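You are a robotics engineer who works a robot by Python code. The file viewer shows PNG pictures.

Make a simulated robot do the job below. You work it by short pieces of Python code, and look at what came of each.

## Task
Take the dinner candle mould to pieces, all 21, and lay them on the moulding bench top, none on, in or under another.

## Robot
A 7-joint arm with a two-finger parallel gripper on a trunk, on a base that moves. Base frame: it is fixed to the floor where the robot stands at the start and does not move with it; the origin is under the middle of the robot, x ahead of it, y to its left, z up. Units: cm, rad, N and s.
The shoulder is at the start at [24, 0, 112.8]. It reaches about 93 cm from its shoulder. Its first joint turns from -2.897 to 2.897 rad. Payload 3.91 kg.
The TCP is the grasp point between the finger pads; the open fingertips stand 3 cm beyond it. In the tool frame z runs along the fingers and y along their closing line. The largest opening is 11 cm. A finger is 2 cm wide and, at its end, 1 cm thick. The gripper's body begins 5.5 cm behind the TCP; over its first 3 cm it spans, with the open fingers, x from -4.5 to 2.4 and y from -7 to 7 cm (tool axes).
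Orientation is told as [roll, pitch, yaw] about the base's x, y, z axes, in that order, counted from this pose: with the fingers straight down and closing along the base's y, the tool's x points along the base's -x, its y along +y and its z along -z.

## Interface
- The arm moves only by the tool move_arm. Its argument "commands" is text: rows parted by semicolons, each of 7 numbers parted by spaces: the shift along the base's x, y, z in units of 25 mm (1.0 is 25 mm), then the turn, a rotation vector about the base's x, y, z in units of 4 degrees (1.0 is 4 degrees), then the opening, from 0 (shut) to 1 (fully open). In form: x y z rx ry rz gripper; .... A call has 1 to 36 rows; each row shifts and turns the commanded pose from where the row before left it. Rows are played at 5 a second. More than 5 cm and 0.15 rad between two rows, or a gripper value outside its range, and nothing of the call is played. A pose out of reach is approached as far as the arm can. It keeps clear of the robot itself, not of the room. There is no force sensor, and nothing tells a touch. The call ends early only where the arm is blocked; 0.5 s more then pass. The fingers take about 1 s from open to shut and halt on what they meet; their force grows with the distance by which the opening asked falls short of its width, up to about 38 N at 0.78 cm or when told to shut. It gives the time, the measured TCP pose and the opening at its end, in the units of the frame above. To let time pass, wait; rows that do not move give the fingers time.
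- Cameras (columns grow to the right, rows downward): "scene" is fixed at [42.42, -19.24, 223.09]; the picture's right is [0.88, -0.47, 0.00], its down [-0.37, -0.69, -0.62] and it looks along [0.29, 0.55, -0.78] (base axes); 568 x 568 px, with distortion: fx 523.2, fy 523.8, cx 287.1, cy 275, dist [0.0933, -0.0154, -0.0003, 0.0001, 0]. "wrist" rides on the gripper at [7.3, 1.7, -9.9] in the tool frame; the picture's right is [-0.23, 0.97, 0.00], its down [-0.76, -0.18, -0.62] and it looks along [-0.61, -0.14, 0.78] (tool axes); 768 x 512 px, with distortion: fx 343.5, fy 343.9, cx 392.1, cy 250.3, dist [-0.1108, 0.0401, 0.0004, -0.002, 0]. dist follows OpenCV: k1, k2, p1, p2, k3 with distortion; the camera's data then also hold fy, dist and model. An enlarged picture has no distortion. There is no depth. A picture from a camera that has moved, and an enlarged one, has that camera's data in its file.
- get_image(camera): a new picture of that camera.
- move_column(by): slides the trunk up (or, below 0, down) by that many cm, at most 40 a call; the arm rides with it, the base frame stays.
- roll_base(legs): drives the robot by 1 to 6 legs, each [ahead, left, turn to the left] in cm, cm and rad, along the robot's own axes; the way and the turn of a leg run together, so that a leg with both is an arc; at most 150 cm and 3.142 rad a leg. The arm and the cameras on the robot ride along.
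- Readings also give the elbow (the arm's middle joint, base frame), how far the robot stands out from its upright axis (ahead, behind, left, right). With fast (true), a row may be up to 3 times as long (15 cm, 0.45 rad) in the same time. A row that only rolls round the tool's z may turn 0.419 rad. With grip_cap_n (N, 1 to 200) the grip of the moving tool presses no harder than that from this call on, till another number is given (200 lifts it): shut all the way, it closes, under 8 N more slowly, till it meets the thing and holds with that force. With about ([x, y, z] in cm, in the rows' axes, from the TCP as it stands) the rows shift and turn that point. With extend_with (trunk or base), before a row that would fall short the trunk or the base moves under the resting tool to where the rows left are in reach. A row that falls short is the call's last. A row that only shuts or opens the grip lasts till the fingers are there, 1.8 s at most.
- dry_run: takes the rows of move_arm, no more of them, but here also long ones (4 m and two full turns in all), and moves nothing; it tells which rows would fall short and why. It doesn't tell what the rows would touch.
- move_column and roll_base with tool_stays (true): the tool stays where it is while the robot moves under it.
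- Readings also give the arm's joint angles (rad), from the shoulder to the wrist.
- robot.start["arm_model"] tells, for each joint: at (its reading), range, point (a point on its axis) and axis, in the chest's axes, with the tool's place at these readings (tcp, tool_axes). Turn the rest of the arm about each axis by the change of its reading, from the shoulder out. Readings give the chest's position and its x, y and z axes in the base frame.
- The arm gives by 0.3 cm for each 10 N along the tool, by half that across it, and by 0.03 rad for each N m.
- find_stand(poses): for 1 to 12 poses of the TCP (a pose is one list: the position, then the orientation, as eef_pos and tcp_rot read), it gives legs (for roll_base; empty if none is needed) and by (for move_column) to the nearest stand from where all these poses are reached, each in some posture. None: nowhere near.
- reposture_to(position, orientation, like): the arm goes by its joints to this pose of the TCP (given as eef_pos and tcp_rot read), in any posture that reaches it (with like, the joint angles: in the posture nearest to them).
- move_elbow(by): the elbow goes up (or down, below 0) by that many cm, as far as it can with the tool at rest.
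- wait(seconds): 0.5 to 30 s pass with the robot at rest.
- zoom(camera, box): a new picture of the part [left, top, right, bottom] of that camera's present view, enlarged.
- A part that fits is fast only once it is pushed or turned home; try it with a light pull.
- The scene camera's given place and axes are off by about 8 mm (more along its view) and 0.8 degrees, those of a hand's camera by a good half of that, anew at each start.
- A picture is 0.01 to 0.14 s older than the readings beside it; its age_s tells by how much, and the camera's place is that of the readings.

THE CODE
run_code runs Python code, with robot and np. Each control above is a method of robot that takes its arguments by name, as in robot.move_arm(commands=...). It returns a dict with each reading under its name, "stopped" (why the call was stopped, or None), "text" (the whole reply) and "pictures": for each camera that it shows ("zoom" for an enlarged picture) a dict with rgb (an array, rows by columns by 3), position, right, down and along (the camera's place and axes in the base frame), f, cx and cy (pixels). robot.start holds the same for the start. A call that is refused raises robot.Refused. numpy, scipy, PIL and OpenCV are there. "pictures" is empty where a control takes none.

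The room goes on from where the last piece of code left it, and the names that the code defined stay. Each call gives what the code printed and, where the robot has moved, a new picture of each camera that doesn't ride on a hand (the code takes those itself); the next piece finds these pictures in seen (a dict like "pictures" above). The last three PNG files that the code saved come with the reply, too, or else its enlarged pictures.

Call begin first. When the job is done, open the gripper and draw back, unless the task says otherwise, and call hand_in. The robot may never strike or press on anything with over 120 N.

Request:
begin()

```text
The code runs in /workdir/runs/start0.
clock: 0.0
eef_pos: [53.69, -7.32, 116.99]
tcp_rot: [0.001, 0.002, 0.0]
opening: 11.03
joint angles: [-1.084, 2.053, 1.016, 2.19, 0.86, 1.682, 1.854]
elbow: [41.1, 25.77, 131.05]
trunk travel left (down, up): [-64.3, 3.9]
robot x, y, heading: [-0.01, -0.22, 0.006]
stands out: [58.2, 34.0, 34.0, 34.0]
chest position: [14.07, -0.0, 112.74]
chest axes: [[1.0, 0.0, 0.0], [0.0, 1.0, 0.0], [0.0, 0.0, 1.0]]
at 0 s; pictures: scene
```

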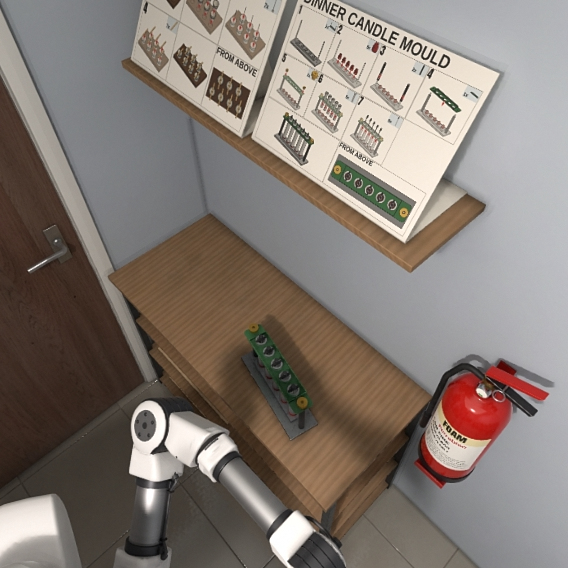

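```python
print(robot.start.keys())
for k,v in robot.start.items():
    if k!='pictures': print(k, v)
from PIL import Image
import cv2
def save(p,name):
    Image.fromarray(p['rgb']).save(name)
r=robot.zoom(camera='scene',box=[250,0,510,260]); save(r['pictures']['zoom'],'a.png')
print({k:v for k,v in r['pictures']['zoom'].items() if k!='rgb'}, r['pictures']['zoom']['rgb'].shape)
r=robot.zoom(camera='scene',box=[215,310,345,440]); save(r['pictures']['zoom'],'b.png')
r=robot.get_image(camera='wrist'); save(r['pictures']['wrist'],'c.png')
print({k:v for k,v in r['pictures']['wrist'].items() if k!='rgb'})
```

```text
dict_keys(['stopped', 'text', 'clock', 'eef_pos', 'tcp_rot', 'opening', 'joint angles', 'elbow', 'trunk travel left (down, up)', 'robot x, y, heading', 'stands out', 'chest position', 'chest axes', 'pictures', 'arm_model'])
stopped None
text clock: 0.0
eef_pos: [53.69, -7.32, 116.99]
tcp_rot: [0.001, 0.002, 0.0]
opening: 11.03
joint angles: [-1.084, 2.053, 1.016, 2.19, 0.86, 1.682, 1.854]
elbow: [41.1, 25.77, 131.05]
trunk travel left (down, up): [-64.3, 3.9]
robot x, y, heading: [-0.01, -0.22, 0.006]
stands out: [58.2, 34.0, 34.0, 34.0]
chest position: [14.07, -0.0, 112.74]
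chest axes: [[1.0, 0.0, 0.0], [0.0, 1.0, 0.0], [0.0, 0.0, 1.0]]
clock 0.0
eef_pos [53.69, -7.32, 116.99]
tcp_rot [0.001, 0.002, 0.0]
opening 11.03
joint angles [-1.084, 2.053, 1.016, 2.19, 0.86, 1.682, 1.854]
elbow [41.1, 25.77, 131.05]
trunk travel left (down, up) [-64.3, 3.9]
robot x, y, heading [-0.01, -0.22, 0.006]
stands out [58.2, 34.0, 34.0, 34.0]
chest position [14.07, -0.0, 112.74]
chest axes [[1.0, 0.0, 0.0], [0.0, 1.0, 0.0], [0.0, 0.0, 1.0]]
arm_model {'at': [-1.08402, 2.05198, 1.01491, 2.19004, 0.85975, 1.6832, 1.85406], 'range': [[-2.86234, 2.86234], [-1.15192, 2.16421], [-2.56563, 2.56563], [0.03491, 2.56563], [-2.86234, 2.86234], [-2.00713, 2.00713], [-3.00197, 3.00197]], 'point': [[10.0, 0.0, 10.0], [10.0, 0.0, 0.0], [14.48, 8.46, 5.0], [27.17, 26.04, 18.31], [32.87, 16.05, 21.89], [39.66, -7.31, 24.64], [39.66, -7.31, 17.64]], 'axis': [[0.0, 0.0, -1.0], [0.8839, -0.4677, 0.0], [0.4146, 0.7835, 0.4629], [0.6503, 0.1007, -0.753], [0.2777, -0.9541, 0.1122], [0.9602, 0.2794, -0.0001], [0.0, -0.0001, -1.0]], 'slides': [False, False, False, False, False, False, False], 'tcp': [39.66, -7.31, 4.14], 'tool_axes': [[-1.0, 0.0001, 0.0], [0.0001, 1.0, -0.0001], [0.0, -0.0001, -1.0]]}
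{'position': array([ 42.42, -19.24, 223.09]), 'right': array([ 0.8843, -0.467 ,  0.    ]), 'down': array([-0.3657, -0.6925, -0.6218]), 'along': array([ 0.2904,  0.5498, -0.7832]), 'f': 1159.1, 'cx': 82.0, 'cy': 597.3, 'age_s': 0.089} (568, 568, 3)
{'position': array([ 46.3 ,  -5.59, 126.78]), 'right': array([ 0.2289,  0.9734, -0.0016]), 'down': array([ 0.7625, -0.1783,  0.622 ]), 'along': array([ 0.6051, -0.1436, -0.7831]), 'f': 343.5, 'cx': 392.1, 'cy': 250.3, 'fy': 343.9, 'dist': array([-0.1108,  0.0401,  0.0004, -0.002 ,  0.    ]), 'model': 'radial', 'age_s': 0.039}
at 0 s; pictures: a.png, b.png, c.png
```

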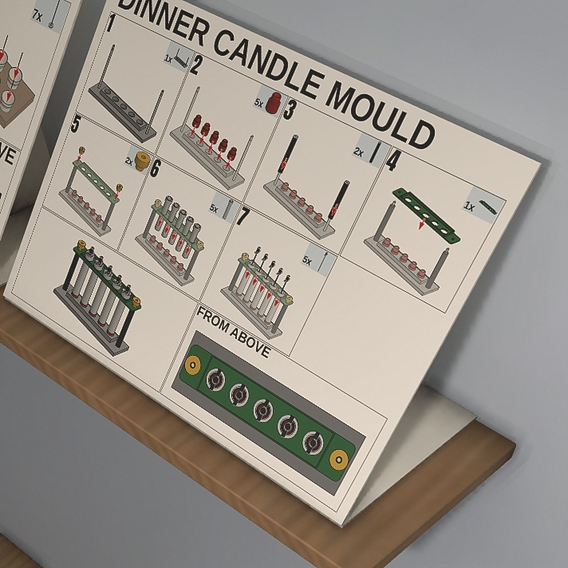

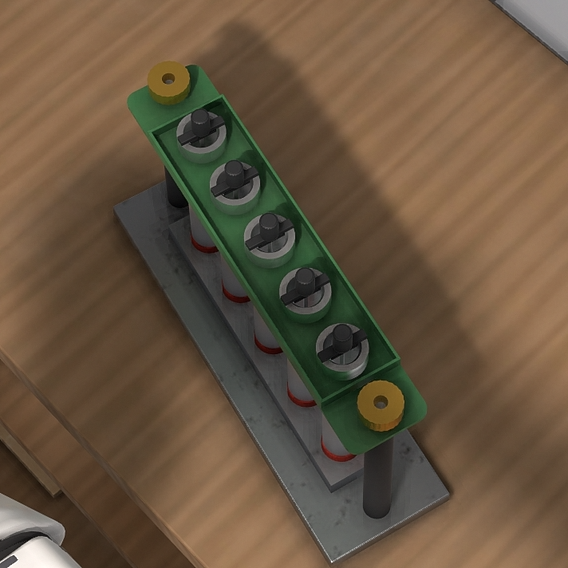

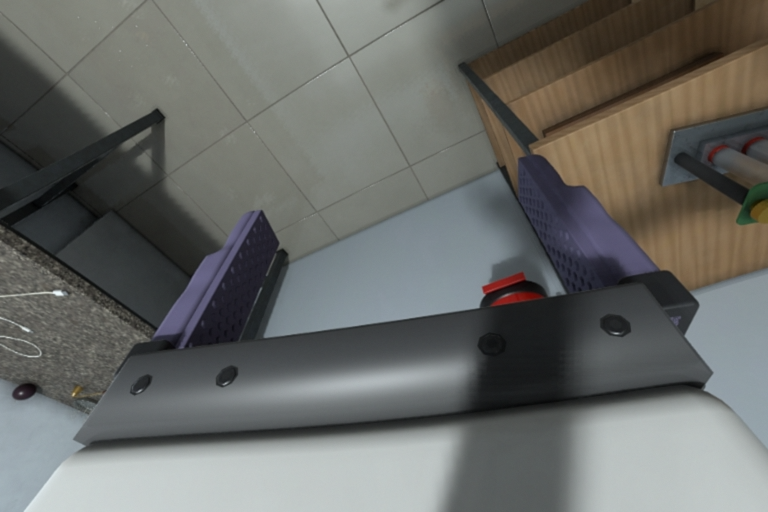

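```python
r=robot.zoom(camera='scene',box=[280,5,380,105]); save(r['pictures']['zoom'],'a.png')
r=robot.zoom(camera='scene',box=[365,40,485,160]); save(r['pictures']['zoom'],'b.png')
r=robot.zoom(camera='scene',box=[265,60,365,170]); save(r['pictures']['zoom'],'c.png')
```

```text
at 0 s; pictures: a.png, b.png, c.png
```

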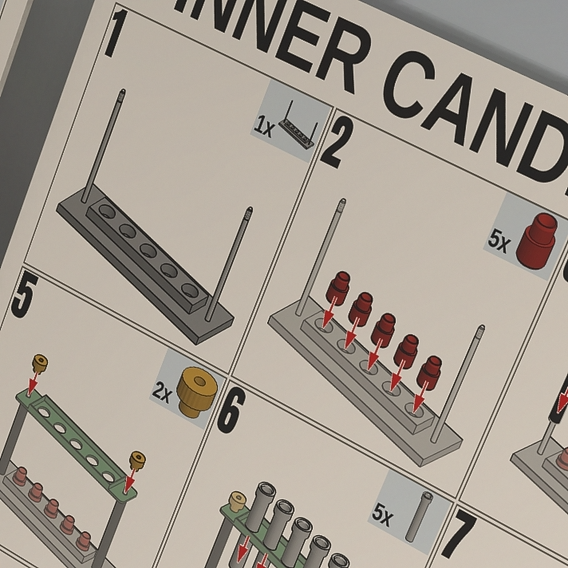

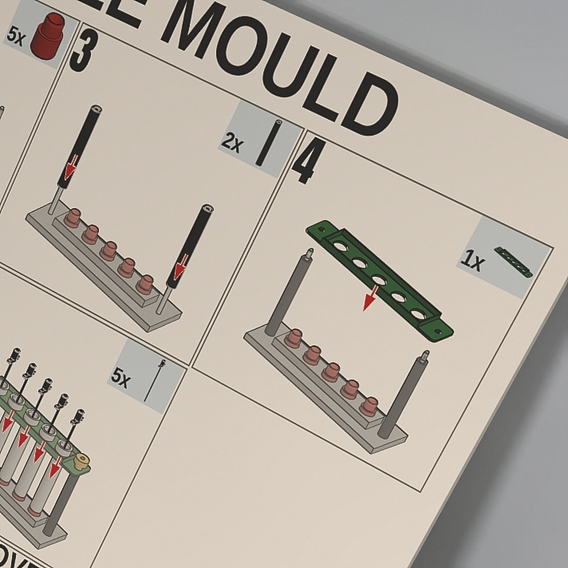

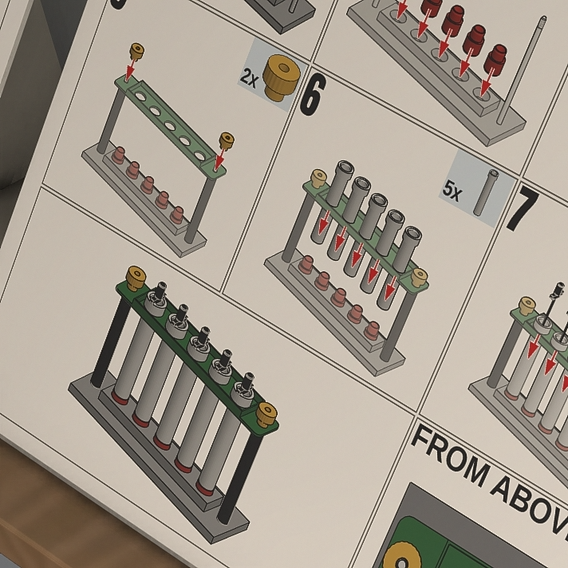

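```python
r=robot.zoom(camera='scene',box=[325,95,425,235]); save(r['pictures']['zoom'],'a.png')
r=robot.zoom(camera='scene',box=[120,0,290,150]); save(r['pictures']['zoom'],'b.png')
r=robot.zoom(camera='scene',box=[90,200,450,560]); save(r['pictures']['zoom'],'c.png')
```

```text
at 0 s; pictures: a.png, b.png, c.png
```

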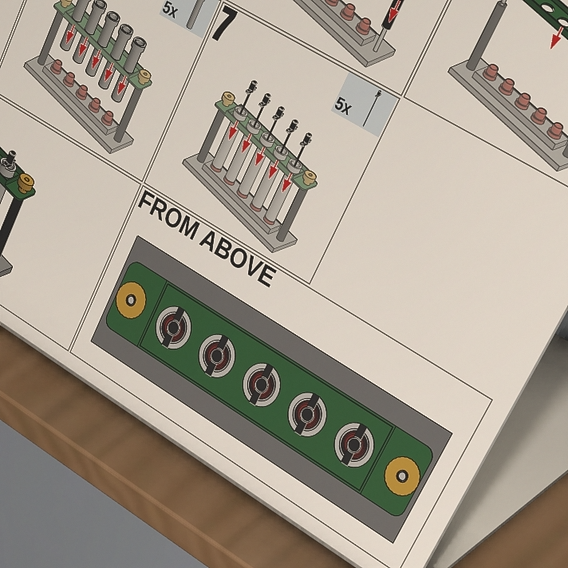

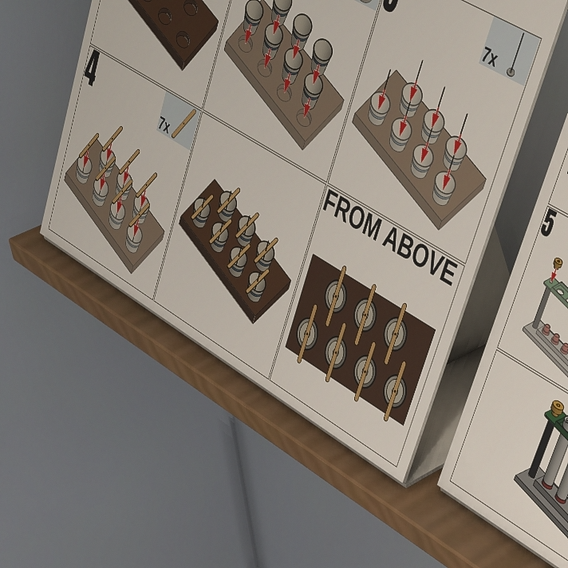

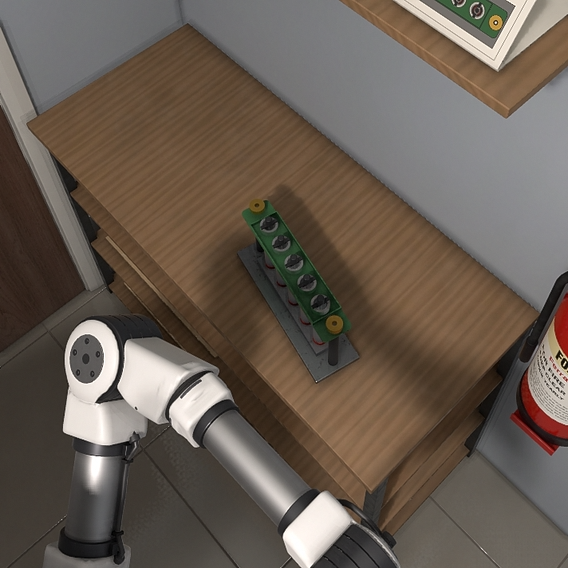

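```python
from scipy.spatial.transform import Rotation as Rot
np.set_printoptions(precision=2,suppress=True,linewidth=150)
def ray(p,u,v):
    K=np.array([[p['f'],0,p['cx']],[0,p.get('fy',p['f']),p['cy']],[0,0,1.]])
    d=p.get('dist',None)
    if d is None: x=(u-p['cx'])/p['f']; y=(v-p['cy'])/p.get('fy',p['f'])
    else:
        x,y=cv2.undistortPointsIter(np.array([[[u,v]]],float),K,np.array(d,float),None,None,(3,100,1e-9))[0,0]
    r=np.array(p['right'])*x+np.array(p['down'])*y+np.array(p['along'])
    return np.array(p['position'],float),r/np.linalg.norm(r)
def atz(p,u,v,z):
    o,r=ray(p,u,v); return o+r*(z-o[2])/r[2]
def proj(p,X):
    X=np.atleast_2d(np.array(X,float))-np.array(p['position'])
    c=np.stack([X@p['right'],X@p['down'],X@p['along']],1)
    K=np.array([[p['f'],0,p['cx']],[0,p.get('fy',p['f']),p['cy']],[0,0,1.]])
    d=p.get('dist',None); d=np.zeros(5) if d is None else np.array(d,float)
    return cv2.projectPoints(c,np.zeros(3),np.zeros(3),K,d)[0][:,0]
def tri(obs):
    A=np.zeros((3,3));b=np.zeros(3);R=[]
    for p,u,v in obs:
        o,r=ray(p,u,v);M=np.eye(3)-np.outer(r,r);A+=M;b+=M@o;R.append((o,M))
    X=np.linalg.solve(A,b)
    return X,np.array([np.linalg.norm(M@(X-o)) for o,M in R])
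S0=robot.get_image(camera='scene')['pictures']['scene']
W0=robot.get_image(camera='wrist')['pictures']['wrist']
print(tri([(S0,291,440),(W0,672,131)]))
print(tri([(S0,318,425),(W0,663,184)]))
print(tri([(S0,327,511),(W0,529,146)]))
for z in (75,80,85):
  print(z,[atz(S0,u,v,z) for u,v in [(108,275),(211,213),(432,397),(327,511)]])
```

```text
(array([68.68, 28.03, 82.98]), array([0.09, 0.09]))
(array([76.98, 28.33, 83.28]), array([0.21, 0.21]))
(array([68.78,  9.31, 79.28]), array([0.27, 0.27]))
75 [array([ 40.68, 114.63,  75.  ]), array([ 85.26, 126.63,  75.  ]), array([114.08,  22.72,  75.  ]), array([69.67,  9.9 , 75.  ])]
80 [array([ 40.74, 110.11,  80.  ]), array([ 83.81, 121.7 ,  80.  ]), array([111.66,  21.3 ,  80.  ]), array([68.75,  8.92, 80.  ])]
85 [array([ 40.8 , 105.59,  85.  ]), array([ 82.37, 116.78,  85.  ]), array([109.24,  19.89,  85.  ]), array([67.83,  7.93, 85.  ])]
at 0 s; pictures: none, as the robot has not moved
```

```python
C0=atz(S0,327,511,80.5); C1=atz(S0,108,275,80.5)
eu=(C1-C0);eu/=np.linalg.norm(eu); ev=np.array([eu[1],-eu[0],0])
print(C0,eu,ev,np.arctan2(ev[1],ev[0]))
def uv(X): d=np.array(X)-C0; return np.array([d@eu,d@ev,X[2]])
print([uv(atz(S0,u,v,80.5)) for u,v in [(108,275),(211,213),(432,397),(327,511)]])
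def atv(p,u,v,vv):
    o,r=ray(p,u,v); return o+r*(vv-(o-C0)@ev)/(r@ev)
for w in (45,46,47):
    X=atv(S0,485,204,w); print(uv(X), uv(atz(S0,411,268,X[2])), uv(atz(S0,122,62,X[2])))
print('ext',uv(atv(S0,470,420,38)))
print('door',uv(atz(S0,150,385,0)),uv(atz(S0,0,490,0)))
print('mould',[uv(atz(S0,u,v,81.5)) for u,v in [(291,440),(318,425),(242,358)]])
print('robot',uv([0,0,0]))
```

```text
[68.66  8.82 80.5 ] [-0.27  0.96  0.  ] [0.96 0.27 0.  ] 0.2700336763484984
[array([104.63,   0.  ,  80.5 ]), array([104.32,  44.45,  80.5 ]), array([ 0.49, 44.51, 80.5 ]), array([ 0. ,  0. , 80.5])]
[  7.52  45.   152.34] [  7.2   22.47 152.34] [ 97.5   22.08 152.34]
[  7.87  46.   151.43] [  7.55  23.18 151.43] [ 99.01  22.78 151.43]
[  8.23  47.   150.52] [  7.9   23.89 150.52] [100.52  23.49 150.52]
ext [-11.82  38.    96.01]
door [105.1   -1.96   0.  ] [107.78 -69.83   0.  ]
mould [array([18.98,  5.5 , 81.5 ]), array([16.87, 13.91, 81.5 ]), array([47.64, 12.07, 81.5 ])]
robot [  9.82 -68.52   0.  ]
at 0 s; pictures: none, as the robot has not moved
```

```python
r=robot.roll_base(legs=[[0,0,0.264],[8.5,32,0]])
print(r['text'])
p=robot.get_image(camera='wrist')['pictures']['wrist']; save(p,'a.png')
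```

```text
clock: 4.0
eef_pos: [53.57, 40.05, 116.96]
tcp_rot: [0.0, 0.001, 0.266]
opening: 11.03
joint angles: [-1.084, 2.053, 1.014, 2.19, 0.86, 1.682, 1.854]
elbow: [32.62, 69.03, 131.03]
trunk travel left (down, up): [-64.3, 3.9]
robot x, y, heading: [-0.5, 33.05, 0.274]
stands out: [58.2, 34.0, 34.0, 34.0]
chest position: [13.24, 36.63, 112.84]
chest axes: [[0.9645, 0.264, -0.0001], [-0.264, 0.9645, 0.0005], [0.0002, -0.0005, 1.0]]
at 4 s; pictures: scene, a.png
```

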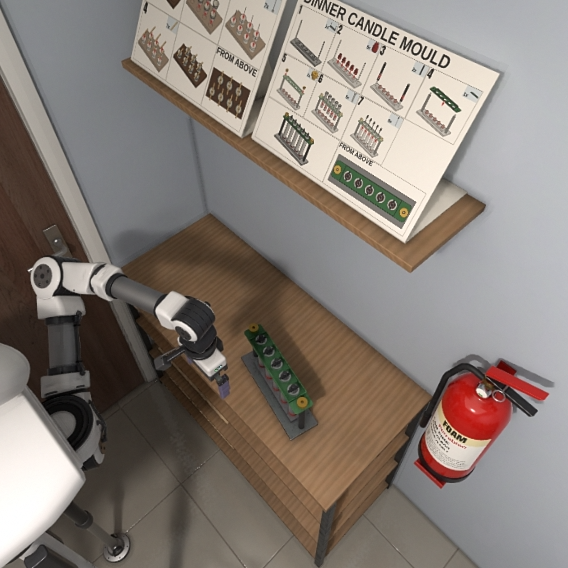

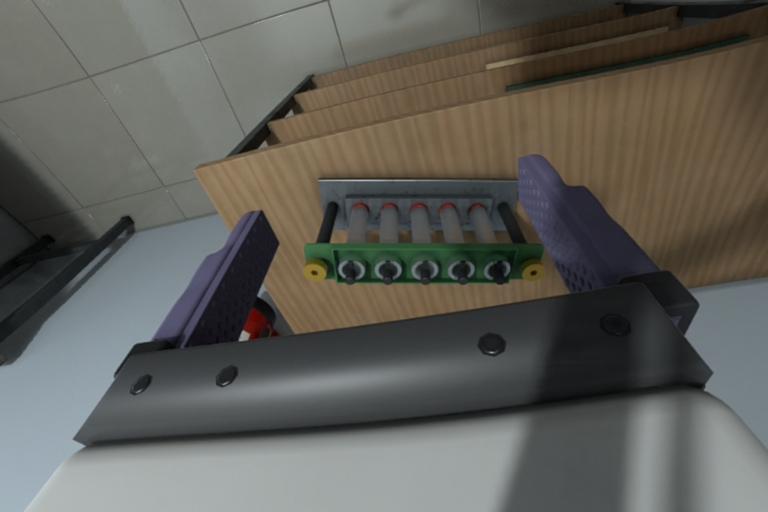

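```python
import time
R0=np.diag([-1.,1,-1])
def RfromRPY(rpy): return Rot.from_euler('xyz',rpy).as_matrix()@R0
def RPY(R): return Rot.from_matrix(R@R0.T).as_euler('xyz')
state={'last':r,'g':1.0}
def upd(r):
    state['last']=r; return r
def cur():
    r=state['last']; return np.array(r['eef_pos'],float),RfromRPY(r['tcp_rot'])
def snap(cam='wrist',box=None,name=None):
    if box is None: r=robot.get_image(camera=cam); p=r['pictures'][cam]
    else: r=robot.zoom(camera=cam,box=[int(round(b)) for b in box]); p=r['pictures']['zoom']
    p=dict(p); p['cam']=cam
    if 'eef_pos' in r: upd(r)
    p['tcp'],p['R']=cur()
    if name: save(p,name)
    return p
rr=robot.get_image(camera='wrist'); print(rr.keys(), rr['text'])
V=[]
V.append(snap('wrist',[290,140,560,320],'a.png'))
snap('wrist',[295,200,415,290],'b.png')
p=snap('wrist',[435,200,555,290],'c.png')
print({k:v for k,v in p.items() if k!='rgb'},p['rgb'].shape)
```

```text
dict_keys(['stopped', 'text', 'taken', 'pictures']) taken
{'position': array([ 45.88,  39.67, 126.8 ]), 'right': array([-0.04,  1.  ,  0.  ]), 'down': array([0.78, 0.03, 0.62]), 'along': array([ 0.62,  0.03, -0.78]), 'f': 1900.9, 'cx': -199.6, 'cy': 286.3, 'age_s': 0.015, 'cam': 'wrist', 'tcp': array([ 53.57,  40.05, 116.96]), 'R': array([[-0.96, -0.26, -0.  ],
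       [-0.26,  0.96, -0.  ],
       [ 0.  ,  0.  , -1.  ]])} (512, 768, 3)
at 4 s; pictures: a.png, b.png, c.png
```

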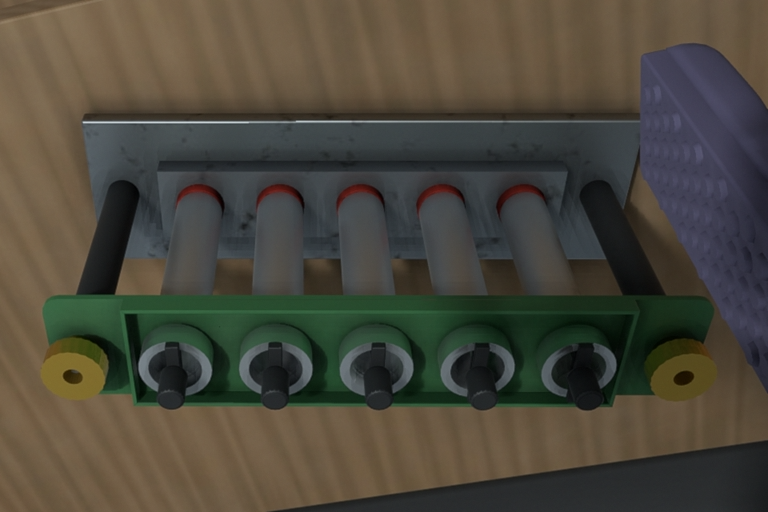

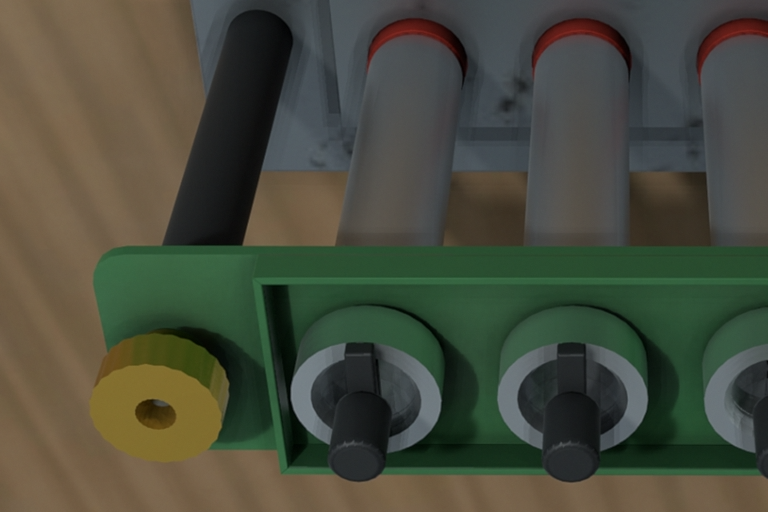

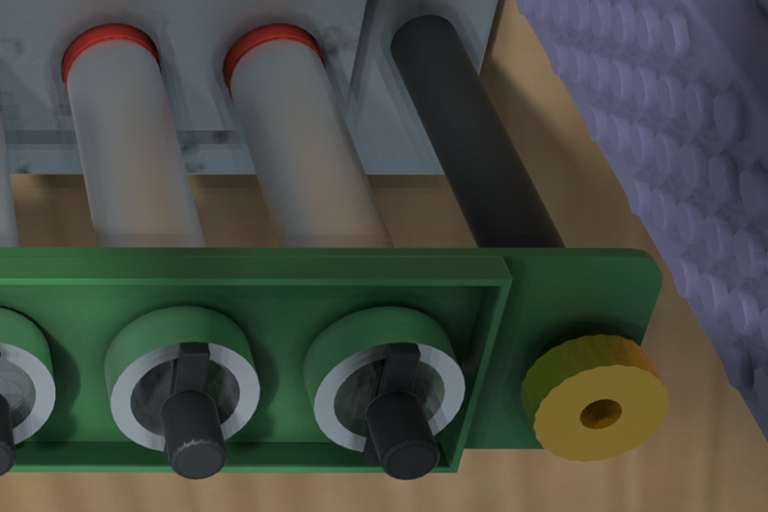

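```python
def mkrows(p0,R0_,p1,R1,g,step=3.0,astep=0.12,n=None):
    dp=np.array(p1,float)-p0; rv=Rot.from_matrix(R1@R0_.T).as_rotvec()
    if n is None: n=max(1,int(np.ceil(max(np.linalg.norm(dp)/step,np.linalg.norm(rv)/astep))))
    return [list(dp/n/2.5)+list(np.degrees(rv)/n/4)+[g] for _ in range(n)]
def fmt(rows): return '; '.join(' '.join('%.5f'%x for x in r) for r in rows)
def play(rows,**kw):
    for i in range(0,len(rows),36):
        r=upd(robot.move_arm(commands=fmt(rows[i:i+36]),**kw))
        if r['stopped']: print('STOPPED',r['stopped'],r['text']); break
    return r
def go(p=None,R=None,g=None,step=3.0,astep=0.12,quiet=False,**kw):
    p0,Rc=cur()
    if p is None: p=p0
    if R is None: R=Rc
    if g is None: g=state['g']
    state['g']=g
    r=play(mkrows(p0,Rc,p,R,g,step,astep),**kw)
    p1,R1=cur()
    if not quiet: print('at',p1,'err',p1-np.array(p),'rot err',np.round(Rot.from_matrix(R1@R.T).as_rotvec(),3).tolist(),'open',r['opening'],'q',r['joint angles'])
    return r
def Rr(roll=0,pitch=0,yaw=0): return RfromRPY([roll,pitch,yaw])
V=[snap('wrist')]
r=go([62,40,117],Rr(0,0,0.04)); print(r['text']); print(r['pictures'].keys())
V.append(snap('wrist',name='a.png'))
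```

```text
at [ 61.82  39.95 116.96] err [-0.18 -0.05 -0.04] rot err [-0.002, -0.0, 0.003] open 11.03 q [-0.846, 1.96, 1.14, 1.951, 1.035, 1.789, 2.115]
clock: 5.1
eef_pos: [61.82, 39.95, 116.96]
tcp_rot: [-0.002, 0.0, 0.043]
opening: 11.03
joint angles: [-0.846, 1.96, 1.14, 1.951, 1.035, 1.789, 2.115]
elbow: [40.36, 67.16, 128.03]
joints allow a turn about the tool's z of: [0.873, -5.236]
trunk travel left (down, up): [-64.3, 3.9]
robot x, y, heading: [-0.5, 33.08, 0.274]
stands out: [66.5, 34.0, 34.0, 34.0]
chest position: [13.12, 36.67, 112.9]
chest axes: [[0.9645, 0.2641, 0.0005], [-0.2641, 0.9645, -0.0001], [-0.0005, 0.0, 1.0]]
dict_keys([])
at 5 s; pictures: scene, a.png
```

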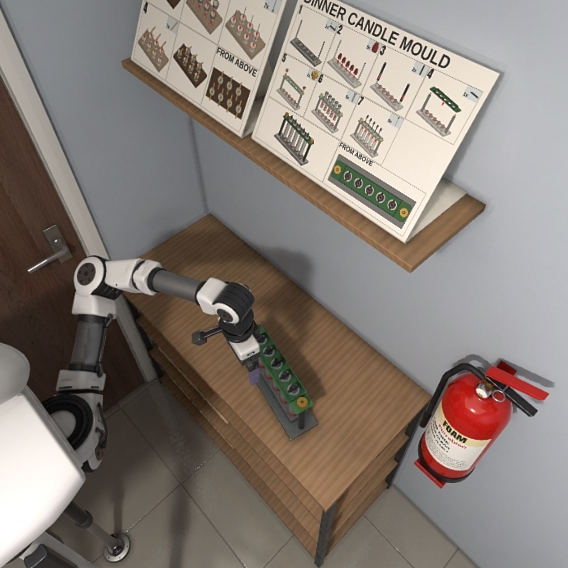

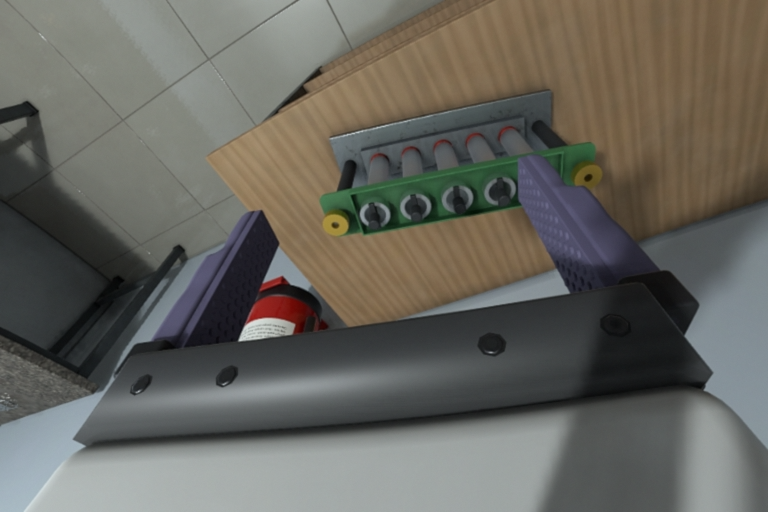

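```python
NA,e1=tri([(V[0],315,271),(V[1],336,225)]); NB,e2=tri([(V[0],533,271),(V[1],588,177)])
print(NA,e1,NB,e2,np.linalg.norm(NA-NB))
Mc=(NA+NB)/2
p=V[1]
camT=p['R'].T@(p['position']-p['tcp']); camR=p['R'].T@np.stack([p['right'],p['down'],p['along']],1)
print(camT,camR)
def viewpose(R,X,dist,u=390,v=150):
    d=np.array([(u-392.1)/343.5,(v-250.3)/343.9,1]); d/=np.linalg.norm(d)
    return np.array(X)-R@(camR@d)*dist-R@camT
def zoomat(X,half=45,cam='wrist',name=None,full=None):
    if full is None: full=snap(cam)
    u,v=proj(full,X)[0]
    W,H=(768,512) if cam=='wrist' else (568,568)
    hw=half*W/H
    u=np.clip(u,hw,W-hw); v=np.clip(v,half,H-half)
    return snap(cam,[u-hw,v-half,u+hw,v+half],name)
cal=[]
def calshot():
    f=snap('wrist'); cal.append((f,zoomat(NA,full=f),zoomat(NB,full=f)))
plans=[(0,0,0.26),(0,-0.5,0.26),(0,0.35,0.26),(0,0,1.0),(0,0,1.8),(0,0,2.6),(0,0,3.4)]
for rp in plans:
    R=Rr(*rp); print(rp,viewpose(R,Mc,32))
```

```text
[74.08 31.46 95.83] [0.03 0.03] [72.6  57.93 96.46] [0.01 0.01] 26.5170899767125
[ 7.32  1.79 -9.87] [[-0.23 -0.76 -0.61]
 [ 0.97 -0.18 -0.14]
 [ 0.   -0.62  0.78]]
(0, 0, 0.26) [ 68.75  44.67 115.88]
(0, -0.5, 0.26) [ 60.13  42.38 111.34]
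(0, 0.35, 0.26) [ 75.55  46.48 116.21]
(0, 0, 1.0) [ 69.97  41.58 115.88]
(0, 0, 1.8) [ 73.22  40.11 115.88]
(0, 0, 2.6) [ 76.55  41.41 115.88]
(0, 0, 3.4) [ 77.93  44.71 115.88]
at 5 s; pictures: none, as the robot has not moved
```

```python
plans=[(0,-0.6,0.26),(0,0,0.26),(0,0.3,0.26),(0,0,1.0),(0,0,1.8),(0,0,2.6),(0,0,3.4)]
for rp in plans:
    R=Rr(*rp); r=go(viewpose(R,Mc,31,v=130),R)
    if r['stopped']: break
    calshot()
def sheet(imgs,name,cols=3,w=384):
    ims=[cv2.resize(i,(w,int(w*i.shape[0]/i.shape[1])),interpolation=cv2.INTER_AREA) for i in imgs]
    h=max(i.shape[0] for i in ims); rows=(len(ims)+cols-1)//cols
    S=np.zeros((rows*h,cols*w,3),np.uint8)
    for k,i in enumerate(ims): S[(k//cols)*h:(k//cols)*h+i.shape[0],(k%cols)*w:(k%cols+1)*w]=i
    Image.fromarray(S).save(name)
sheet([q['rgb'] for c in cal for q in c],'a.png')
```

```text
at [ 60.45  42.1  110.66] err [-0.06  0.08 -0.03] rot err [0.005, -0.003, 0.004] open 11.03 q [-1.077, 1.885, 1.126, 2.475, 1.634, 1.524, 1.663]
at [ 70.57  44.7  115.65] err [-0.08 -0.02  0.11] rot err [-0.006, 0.0, -0.003] open 11.03 q [-0.754, 1.916, 1.269, 1.676, 1.178, 1.813, 2.128]
at [ 76.49  46.15 115.38] err [ 0.19 -0.07 -0.06] rot err [-0.004, 0.004, -0.003] open 11.03 q [-0.496, 1.934, 1.477, 1.164, 1.049, 2.019, 2.361]
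at [ 71.19  43.05 115.53] err [-0.15  0.15 -0.01] rot err [0.006, 0.004, 0.003] open 11.03 q [-0.73, 2.012, 1.358, 1.658, 1.108, 1.731, 1.395]
at [ 73.28  42.09 115.39] err [ 0.05  0.08 -0.15] rot err [0.002, 0.001, 0.0] open 11.03 q [-0.663, 2.0, 1.375, 1.583, 1.131, 1.745, 0.606]
at [ 75.36  42.67 115.66] err [ 0.17 -0.08  0.12] rot err [-0.0, -0.002, 0.006] open 11.03 q [-0.632, 2.033, 1.438, 1.504, 1.115, 1.719, -0.134]
at [ 75.83  44.51 115.45] err [-0.2  -0.16 -0.09] rot err [0.001, -0.001, -0.002] open 11.03 q [-0.644, 2.009, 1.428, 1.473, 1.143, 1.742, -0.888]
at 17 s; pictures: scene, a.png
```

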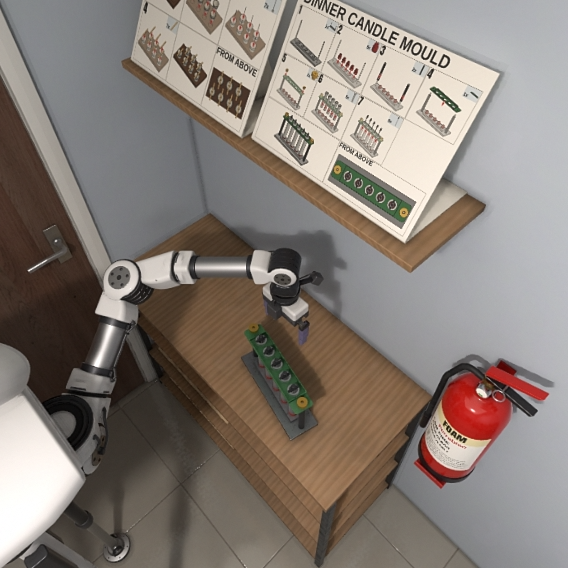

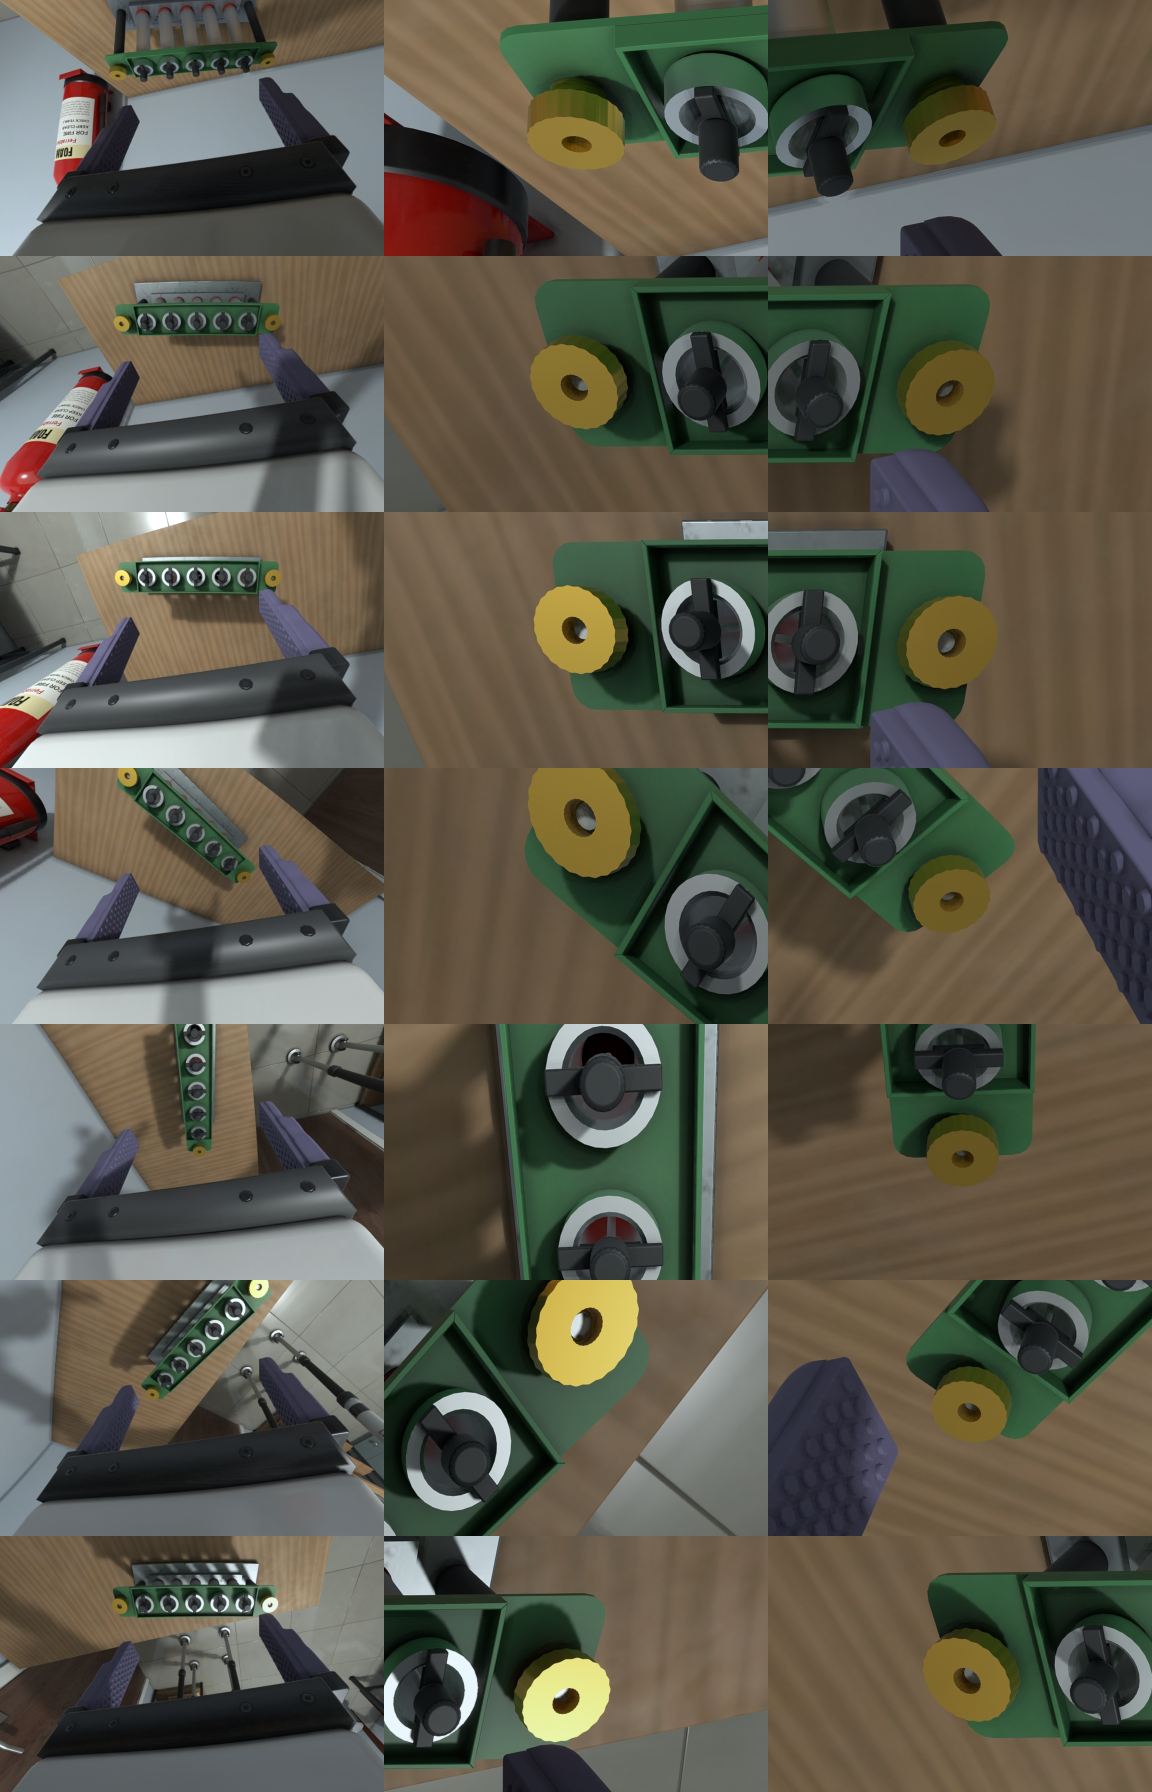

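```python
from scipy.optimize import least_squares
seeds={(0,0):(193,143),(0,1):(184,138),(1,0):(190,131),(1,1):(182,136),(2,0):(190,118),(2,1):(183,131),(3,0):(195,47),(3,1):(183,133),(4,1):(194,134),(5,0):(202,46),(5,1):(200,132),(6,0):(182,162),(6,1):(199,145)}
obs=[];dbg=[]
for (i,j),(u,v) in seeds.items():
    p=cal[i][1+j]; im=cv2.GaussianBlur(p['rgb'],(0,0),1.2).astype(float); u*=2;v*=2
    col=np.median([im[v+dy,u+dx] for dx,dy in [(50,0),(-50,0),(55,5),(-55,5),(45,-5),(-45,-5)]],0)
    m=(np.linalg.norm(im-col,axis=2)>0.09*np.linalg.norm(col)).astype(np.uint8)
    m=cv2.morphologyEx(m,cv2.MORPH_CLOSE,np.ones((5,5),np.uint8))
    cs,_=cv2.findContours(m,cv2.RETR_LIST,cv2.CHAIN_APPROX_NONE)
    cs=[c for c in cs if 300<cv2.contourArea(c)<6000 and np.linalg.norm(c[:,0].mean(0)-[u,v])<20]
    if cs:
        e=cv2.fitEllipse(cv2.convexHull(max(cs,key=cv2.contourArea))); c=e[0]
    else: e=None;c=(u,v)
    print(i,j,(u,v),np.array(c), None if e is None else np.array(e[1]))
    obs.append((p,j,c[0],c[1]))
def fix(p,par):
    q=dict(p); R=p['R']
    Rc=np.stack([p['right'],p['down'],p['along']],1)@Rot.from_rotvec(par[3:6]).as_matrix()
    q['right'],q['down'],q['along']=Rc.T; q['position']=np.array(p['position'])+R@par[:3]
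    return q
def res(x):
    o=[]
    for p,j,u,v in obs:
        o+=list((proj(fix(p,x),x[6+3*j:9+3*j])[0]-[u,v])/p['f']*30/0.05)
    return np.r_[o,x[:3]/0.5,x[3:6]/0.008]
s=least_squares(res,np.r_[np.zeros(6),NA,NB])
print(s.x[:3],np.round(s.x[3:6],4).tolist(),s.x[6:]); print(res(s.x)*0.05)
print(np.sqrt(np.diag(np.linalg.inv(s.jac.T@s.jac))).round(3).tolist())
```

```text
0 0 (386, 286) [384.65 287.91] [33.28 62.8 ]
0 1 (368, 276) [368.   276.04] [28.91 59.45]
1 0 (380, 262) [380.18 262.96] [47.83 62.5 ]
1 1 (364, 272) [362.8  274.12] [47.57 62.84]
2 0 (380, 236) [380.75 236.42] [49.97 59.75]
2 1 (366, 262) [366.82 261.69] [54.47 63.64]
3 0 (390, 94) [391.59  99.69] [61.17 83.1 ]
3 1 (366, 266) [366.88 266.68] [39.27 50.23]
4 1 (388, 268) [389.04 269.31] [36.34 46.27]
5 0 (404, 92) [404.91  92.81] [61.92 82.42]
5 1 (400, 264) [402.32 264.34] [38.83 49.59]
6 0 (364, 324) [363.54 329.84] [47.65 62.57]
6 1 (398, 290) [397.65 289.28] [47.3  62.05]
[ 0.09  0.5  -0.16] [0.0015, -0.0103, -0.0053] [73.53 31.49 96.56 72.43 57.87 96.63]
[ 0.06  0.01 -0.02  0.   -0.03 -0.09  0.06 -0.03 -0.11  0.05 -0.06  0.11  0.02 -0.03  0.1   0.02 -0.01 -0.11 -0.03  0.07 -0.04  0.09  0.03 -0.11
  0.04  0.01  0.01  0.05 -0.02  0.01 -0.06 -0.03]
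[0.213, 0.169, 0.462, 0.005, 0.005, 0.005, 0.077, 0.209, 0.064, 0.079, 0.211, 0.069]
at 17 s; pictures: none, as the robot has not moved
```

```python
PAR=s.x[:6].copy()
r=go([62,44,116],Rr(0,0,3.4))
F=[]
for g in (1.0,0.5,0.0):
    r=play([[0,0,0,0,0,0,g]]); state['g']=g
    p=snap('wrist',[200,100,590,360]); p['open']=r['opening']; F.append(p); print(r['opening'])
for p,n in zip(F,'abc'):
    im=p['rgb'].copy(); q=fix(p,PAR)
    for sg in (-1,1):
        for x in (-1,0,1):
            for z in (3,2,1,0):
                u,v=proj(q,p['tcp']+p['R']@np.array([x,sg*p['open']/2,z]))[0]
                cv2.circle(im,(int(round(u)),int(round(v))),2,(255,255,0),-1)
    Image.fromarray(im).save(n+'.png')
```

```text
at [ 61.92  44.05 116.03] err [-0.08  0.05  0.03] rot err [0.0, -0.004, -0.003] open 11.03 q [-0.96, 1.97, 1.168, 1.963, 1.042, 1.754, -1.126]
11.03
5.52
0.0
at 21 s; pictures: scene, a.png, b.png, c.png
```

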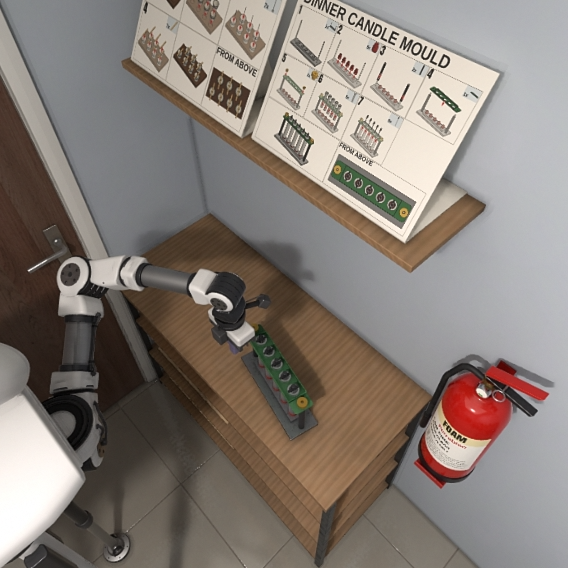

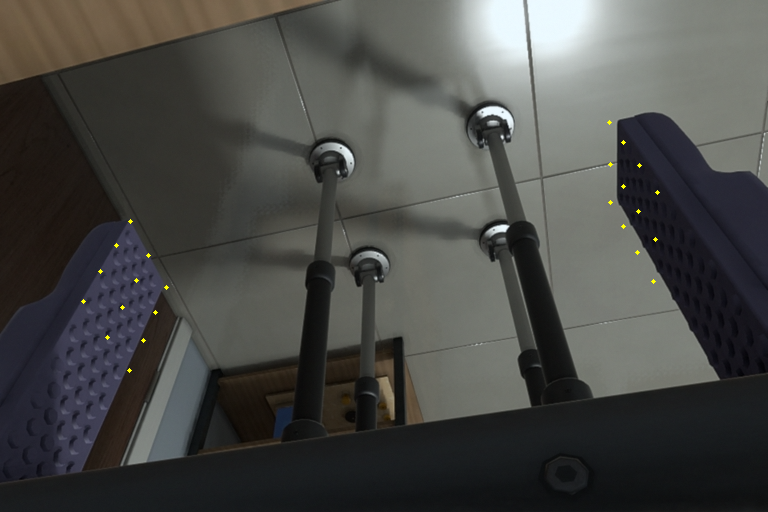

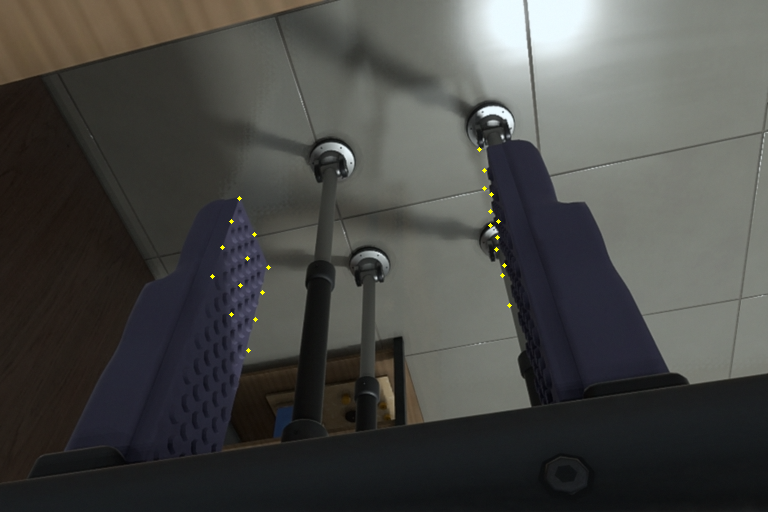

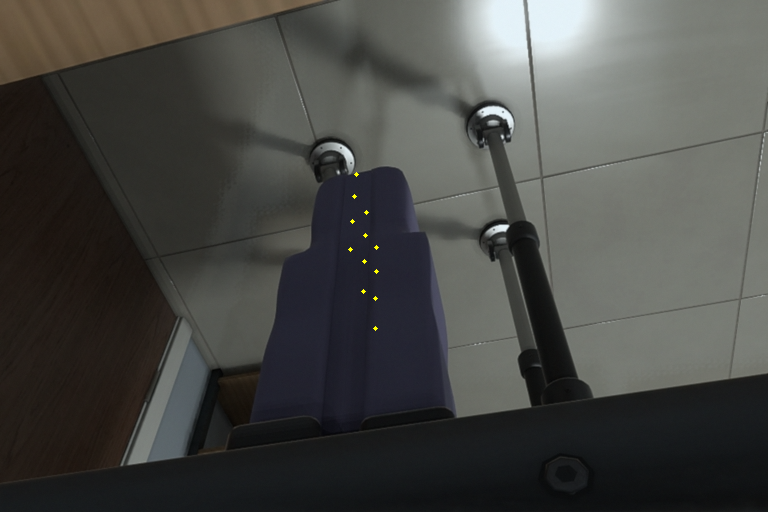

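```python
fo=[(0,1,-1,127,221),(0,1,1,618,121),(0,-1,-1,164,287),(0,-1,1,618,203),(1,1,-1,235,199),(1,1,1,488,147),(1,-1,-1,265,267)]
def res2(x):
    o=list(res(x[:12])[:-6]/1.5)
    for k,xx,sg,u,v in fo:
        p=F[k]; X=p['tcp']+p['R']@np.array([xx*x[13],sg*(p['open']/2+x[12]),3])
        o+=list((proj(fix(p,x),X)[0]-[u,v])/p['f']*15/0.06)
    return np.r_[o,x[:3]/0.5,x[3:6]/0.008,(x[12]-0.07)/0.07,(x[13]-1)/0.05]
s2=least_squares(res2,np.r_[s.x,0.05,1])
print(s2.x[:3],np.round(s2.x[3:6],4).tolist(),s2.x[6:]); print(res2(s2.x))
print(np.sqrt(np.diag(np.linalg.inv(s2.jac.T@s2.jac))).round(3).tolist())
PAR=s2.x[:6].copy(); NA=s2.x[6:9].copy(); NB=s2.x[9:12].copy()
Mc=(NA+NB)/2; ml=(NB-NA); ml[2]=0; ml/=np.linalg.norm(ml); mn=np.array([ml[1],-ml[0],0]); myaw=np.arctan2(mn[1],mn[0]); print(Mc,myaw)
Z=np.array([0,0,1.])
def Rt(tilt,yaw,up=True):
    # fingers lean by tilt from straight down toward heading yaw; up: camera on the far/upper side
    return Rot.from_euler('z',yaw).as_matrix()@Rot.from_euler('y',-tilt).as_matrix()@(Rot.from_euler('z',np.pi).as_matrix() if up else np.eye(3))@R0
def dry(p,R,g=1):
    p0,Rc=cur(); print(robot.dry_run(commands=fmt(mkrows(p0,Rc,p,R,g,5,0.15)))['text'])
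R=Rt(np.pi/2,myaw); print(R)
dry([58,44,100],R)
```

```text
[ 0.1   0.37 -0.15] [0.0018, -0.0058, -0.007] [73.58 31.51 96.57 72.39 57.86 96.62  0.12  1.01]
[ 0.94  0.1  -0.25  0.12 -0.4  -1.04  0.84 -0.48 -1.59  0.72 -0.83  1.35  0.33 -0.44  1.32  0.1  -0.14 -1.55 -0.36  0.94 -0.61  1.3   0.41 -1.54
  0.47  0.01 -0.12  0.17  0.07 -0.17 -0.44  0.16 -0.09 -0.37  0.72 -0.13 -0.33  0.11  0.19  0.42  0.19  0.74 -0.29  0.23 -0.73 -0.88  0.65  0.1 ]
[0.105, 0.056, 0.127, 0.003, 0.003, 0.003, 0.06, 0.079, 0.085, 0.064, 0.083, 0.099, 0.047, 0.025]
[72.98 44.69 96.59] 0.04536445139375146
[[ 0.    0.05  1.  ]
 [-0.   -1.    0.05]
 [ 1.   -0.   -0.  ]]
would fall short: row 6, 7, 8, 9, 10, 11 (row 6: joint 4 at its end (1 is at the shoulder); short by 1.5 cm and 0.14 rad; the last pose is in reach with the trunk moved by -40.0 cm; with extend_with the robot looks for a place from which the rows are in reach)
at 21 s; pictures: scene
```

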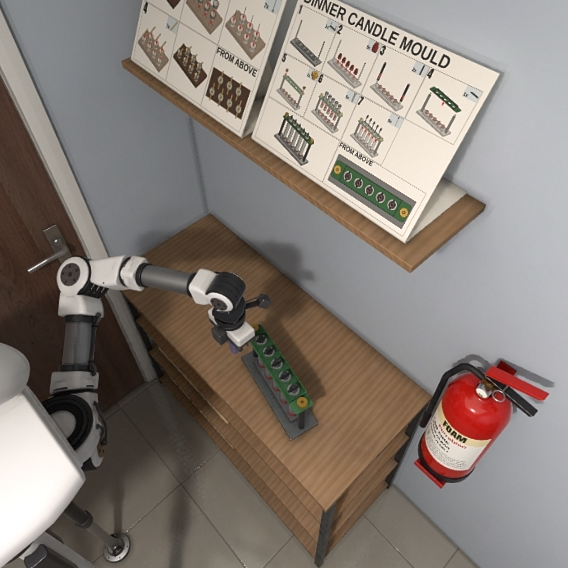

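```python
r=upd(robot.roll_base(legs=[[-8,0,0]])); print(r['text'])
r=go([62,44,116],Rt(0,myaw),g=1.0)
R=Rt(np.pi/2,myaw)
dry([62,44,103],R)
dry([71,44,98],R)
dry([71,44,118],R)
dry([71,36,98],R)
dry([71,58,90],R)
```

```text
clock: 22.7
eef_pos: [54.29, 42.0, 116.08]
tcp_rot: [-0.001, -0.001, -2.886]
opening: 0.0
joint angles: [-0.958, 1.97, 1.169, 1.96, 1.04, 1.756, -1.124]
elbow: [29.24, 66.87, 128.28]
trunk travel left (down, up): [-64.3, 3.9]
robot x, y, heading: [-8.1, 30.68, 0.268]
stands out: [73.1, 34.0, 34.0, 34.0]
chest position: [5.49, 34.57, 112.93]
chest axes: [[0.9645, 0.2641, -0.0004], [-0.2641, 0.9645, 0.0], [0.0003, 0.0001, 1.0]]
at [ 61.93  44.1  116.01] err [-0.07  0.1   0.01] rot err [-0.002, -0.001, -0.001] open 9.95 q [-0.806, 1.936, 1.265, 1.698, 1.159, 1.803, -0.777]
would fall short: row 10, 11 (row 10: joint 4, 5 at its end (1 is at the shoulder); short by 1.1 cm and 0.14 rad; another posture of the arm reaches the last pose; with extend_with the robot looks for a place from which the rows are in reach)
would fall short: row 9, 10, 11 (row 9: joint 5 at its end (1 is at the shoulder); short by 0.8 cm and 0.052 rad; another posture of the arm reaches the last pose; with extend_with the robot looks for a place from which the rows are in reach)
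would fall short: row 11 (row 11: joint 5 at its end (1 is at the shoulder); short by 0.3 cm and 0.052 rad; another posture of the arm reaches the last pose; with extend_with the robot looks for a place from which the rows are in reach)
would fall short: row 9, 10, 11 (row 9: joint 5 at its end (1 is at the shoulder); short by 1.0 cm and 0.07 rad; another posture of the arm reaches the last pose; with extend_with the robot looks for a place from which the rows are in reach)
every row is in reach
at 24 s; pictures: scene
```

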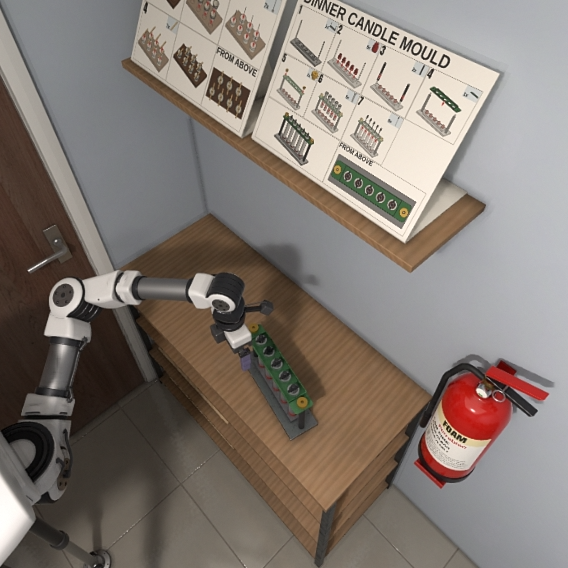

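```python
r=upd(robot.move_elbow(by=-20)); print(r['text'])
R=Rt(np.pi/2,myaw)
dry([62,44,103],R)
dry([71,44,98],R)
dry([71,44,118],R)
dry([71,36,98],R)
dry([71,31,92],R)
dry([71,58,90],R)
```

```text
clock: 24.8
eef_pos: [61.94, 44.12, 116.03]
tcp_rot: [0.002, 0.001, -3.097]
opening: 10.95
joint angles: [-0.731, 1.756, 1.11, 1.696, 1.309, 1.99, -0.846]
elbow: [36.71, 64.95, 121.14]
out of reach, approached as far as the arm can: row 1
trunk travel left (down, up): [-64.3, 3.9]
robot x, y, heading: [-8.13, 30.67, 0.268]
stands out: [80.5, 34.0, 34.0, 34.0]
chest position: [5.47, 34.6, 112.75]
chest axes: [[0.9645, 0.2641, -0.0001], [-0.2641, 0.9645, 0.0], [0.0001, 0.0, 1.0]]
would fall short: row 10, 11 (row 10: joint 4, 5 at its end (1 is at the shoulder); short by 1.1 cm and 0.14 rad; another posture of the arm reaches the last pose; with extend_with the robot looks for a place from which the rows are in reach)
would fall short: row 9, 10, 11 (row 9: joint 5 at its end (1 is at the shoulder); short by 0.8 cm and 0.052 rad; another posture of the arm reaches the last pose; with extend_with the robot looks for a place from which the rows are in reach)
would fall short: row 11 (row 11: joint 5 at its end (1 is at the shoulder); short by 0.3 cm and 0.052 rad; another posture of the arm reaches the last pose; with extend_with the robot looks for a place from which the rows are in reach)
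would fall short: row 9, 10, 11 (row 9: joint 5 at its end (1 is at the shoulder); short by 1.1 cm and 0.07 rad; another posture of the arm reaches the last pose; with extend_with the robot looks for a place from which the rows are in reach)
would fall short: row 9, 10, 11 (row 9: joint 5 at its end (1 is at the shoulder); short by 2.3 cm and 0.122 rad; another posture of the arm reaches the last pose; with extend_with the robot looks for a place from which the rows are in reach)
every row is in reach
at 25 s; pictures: scene
```

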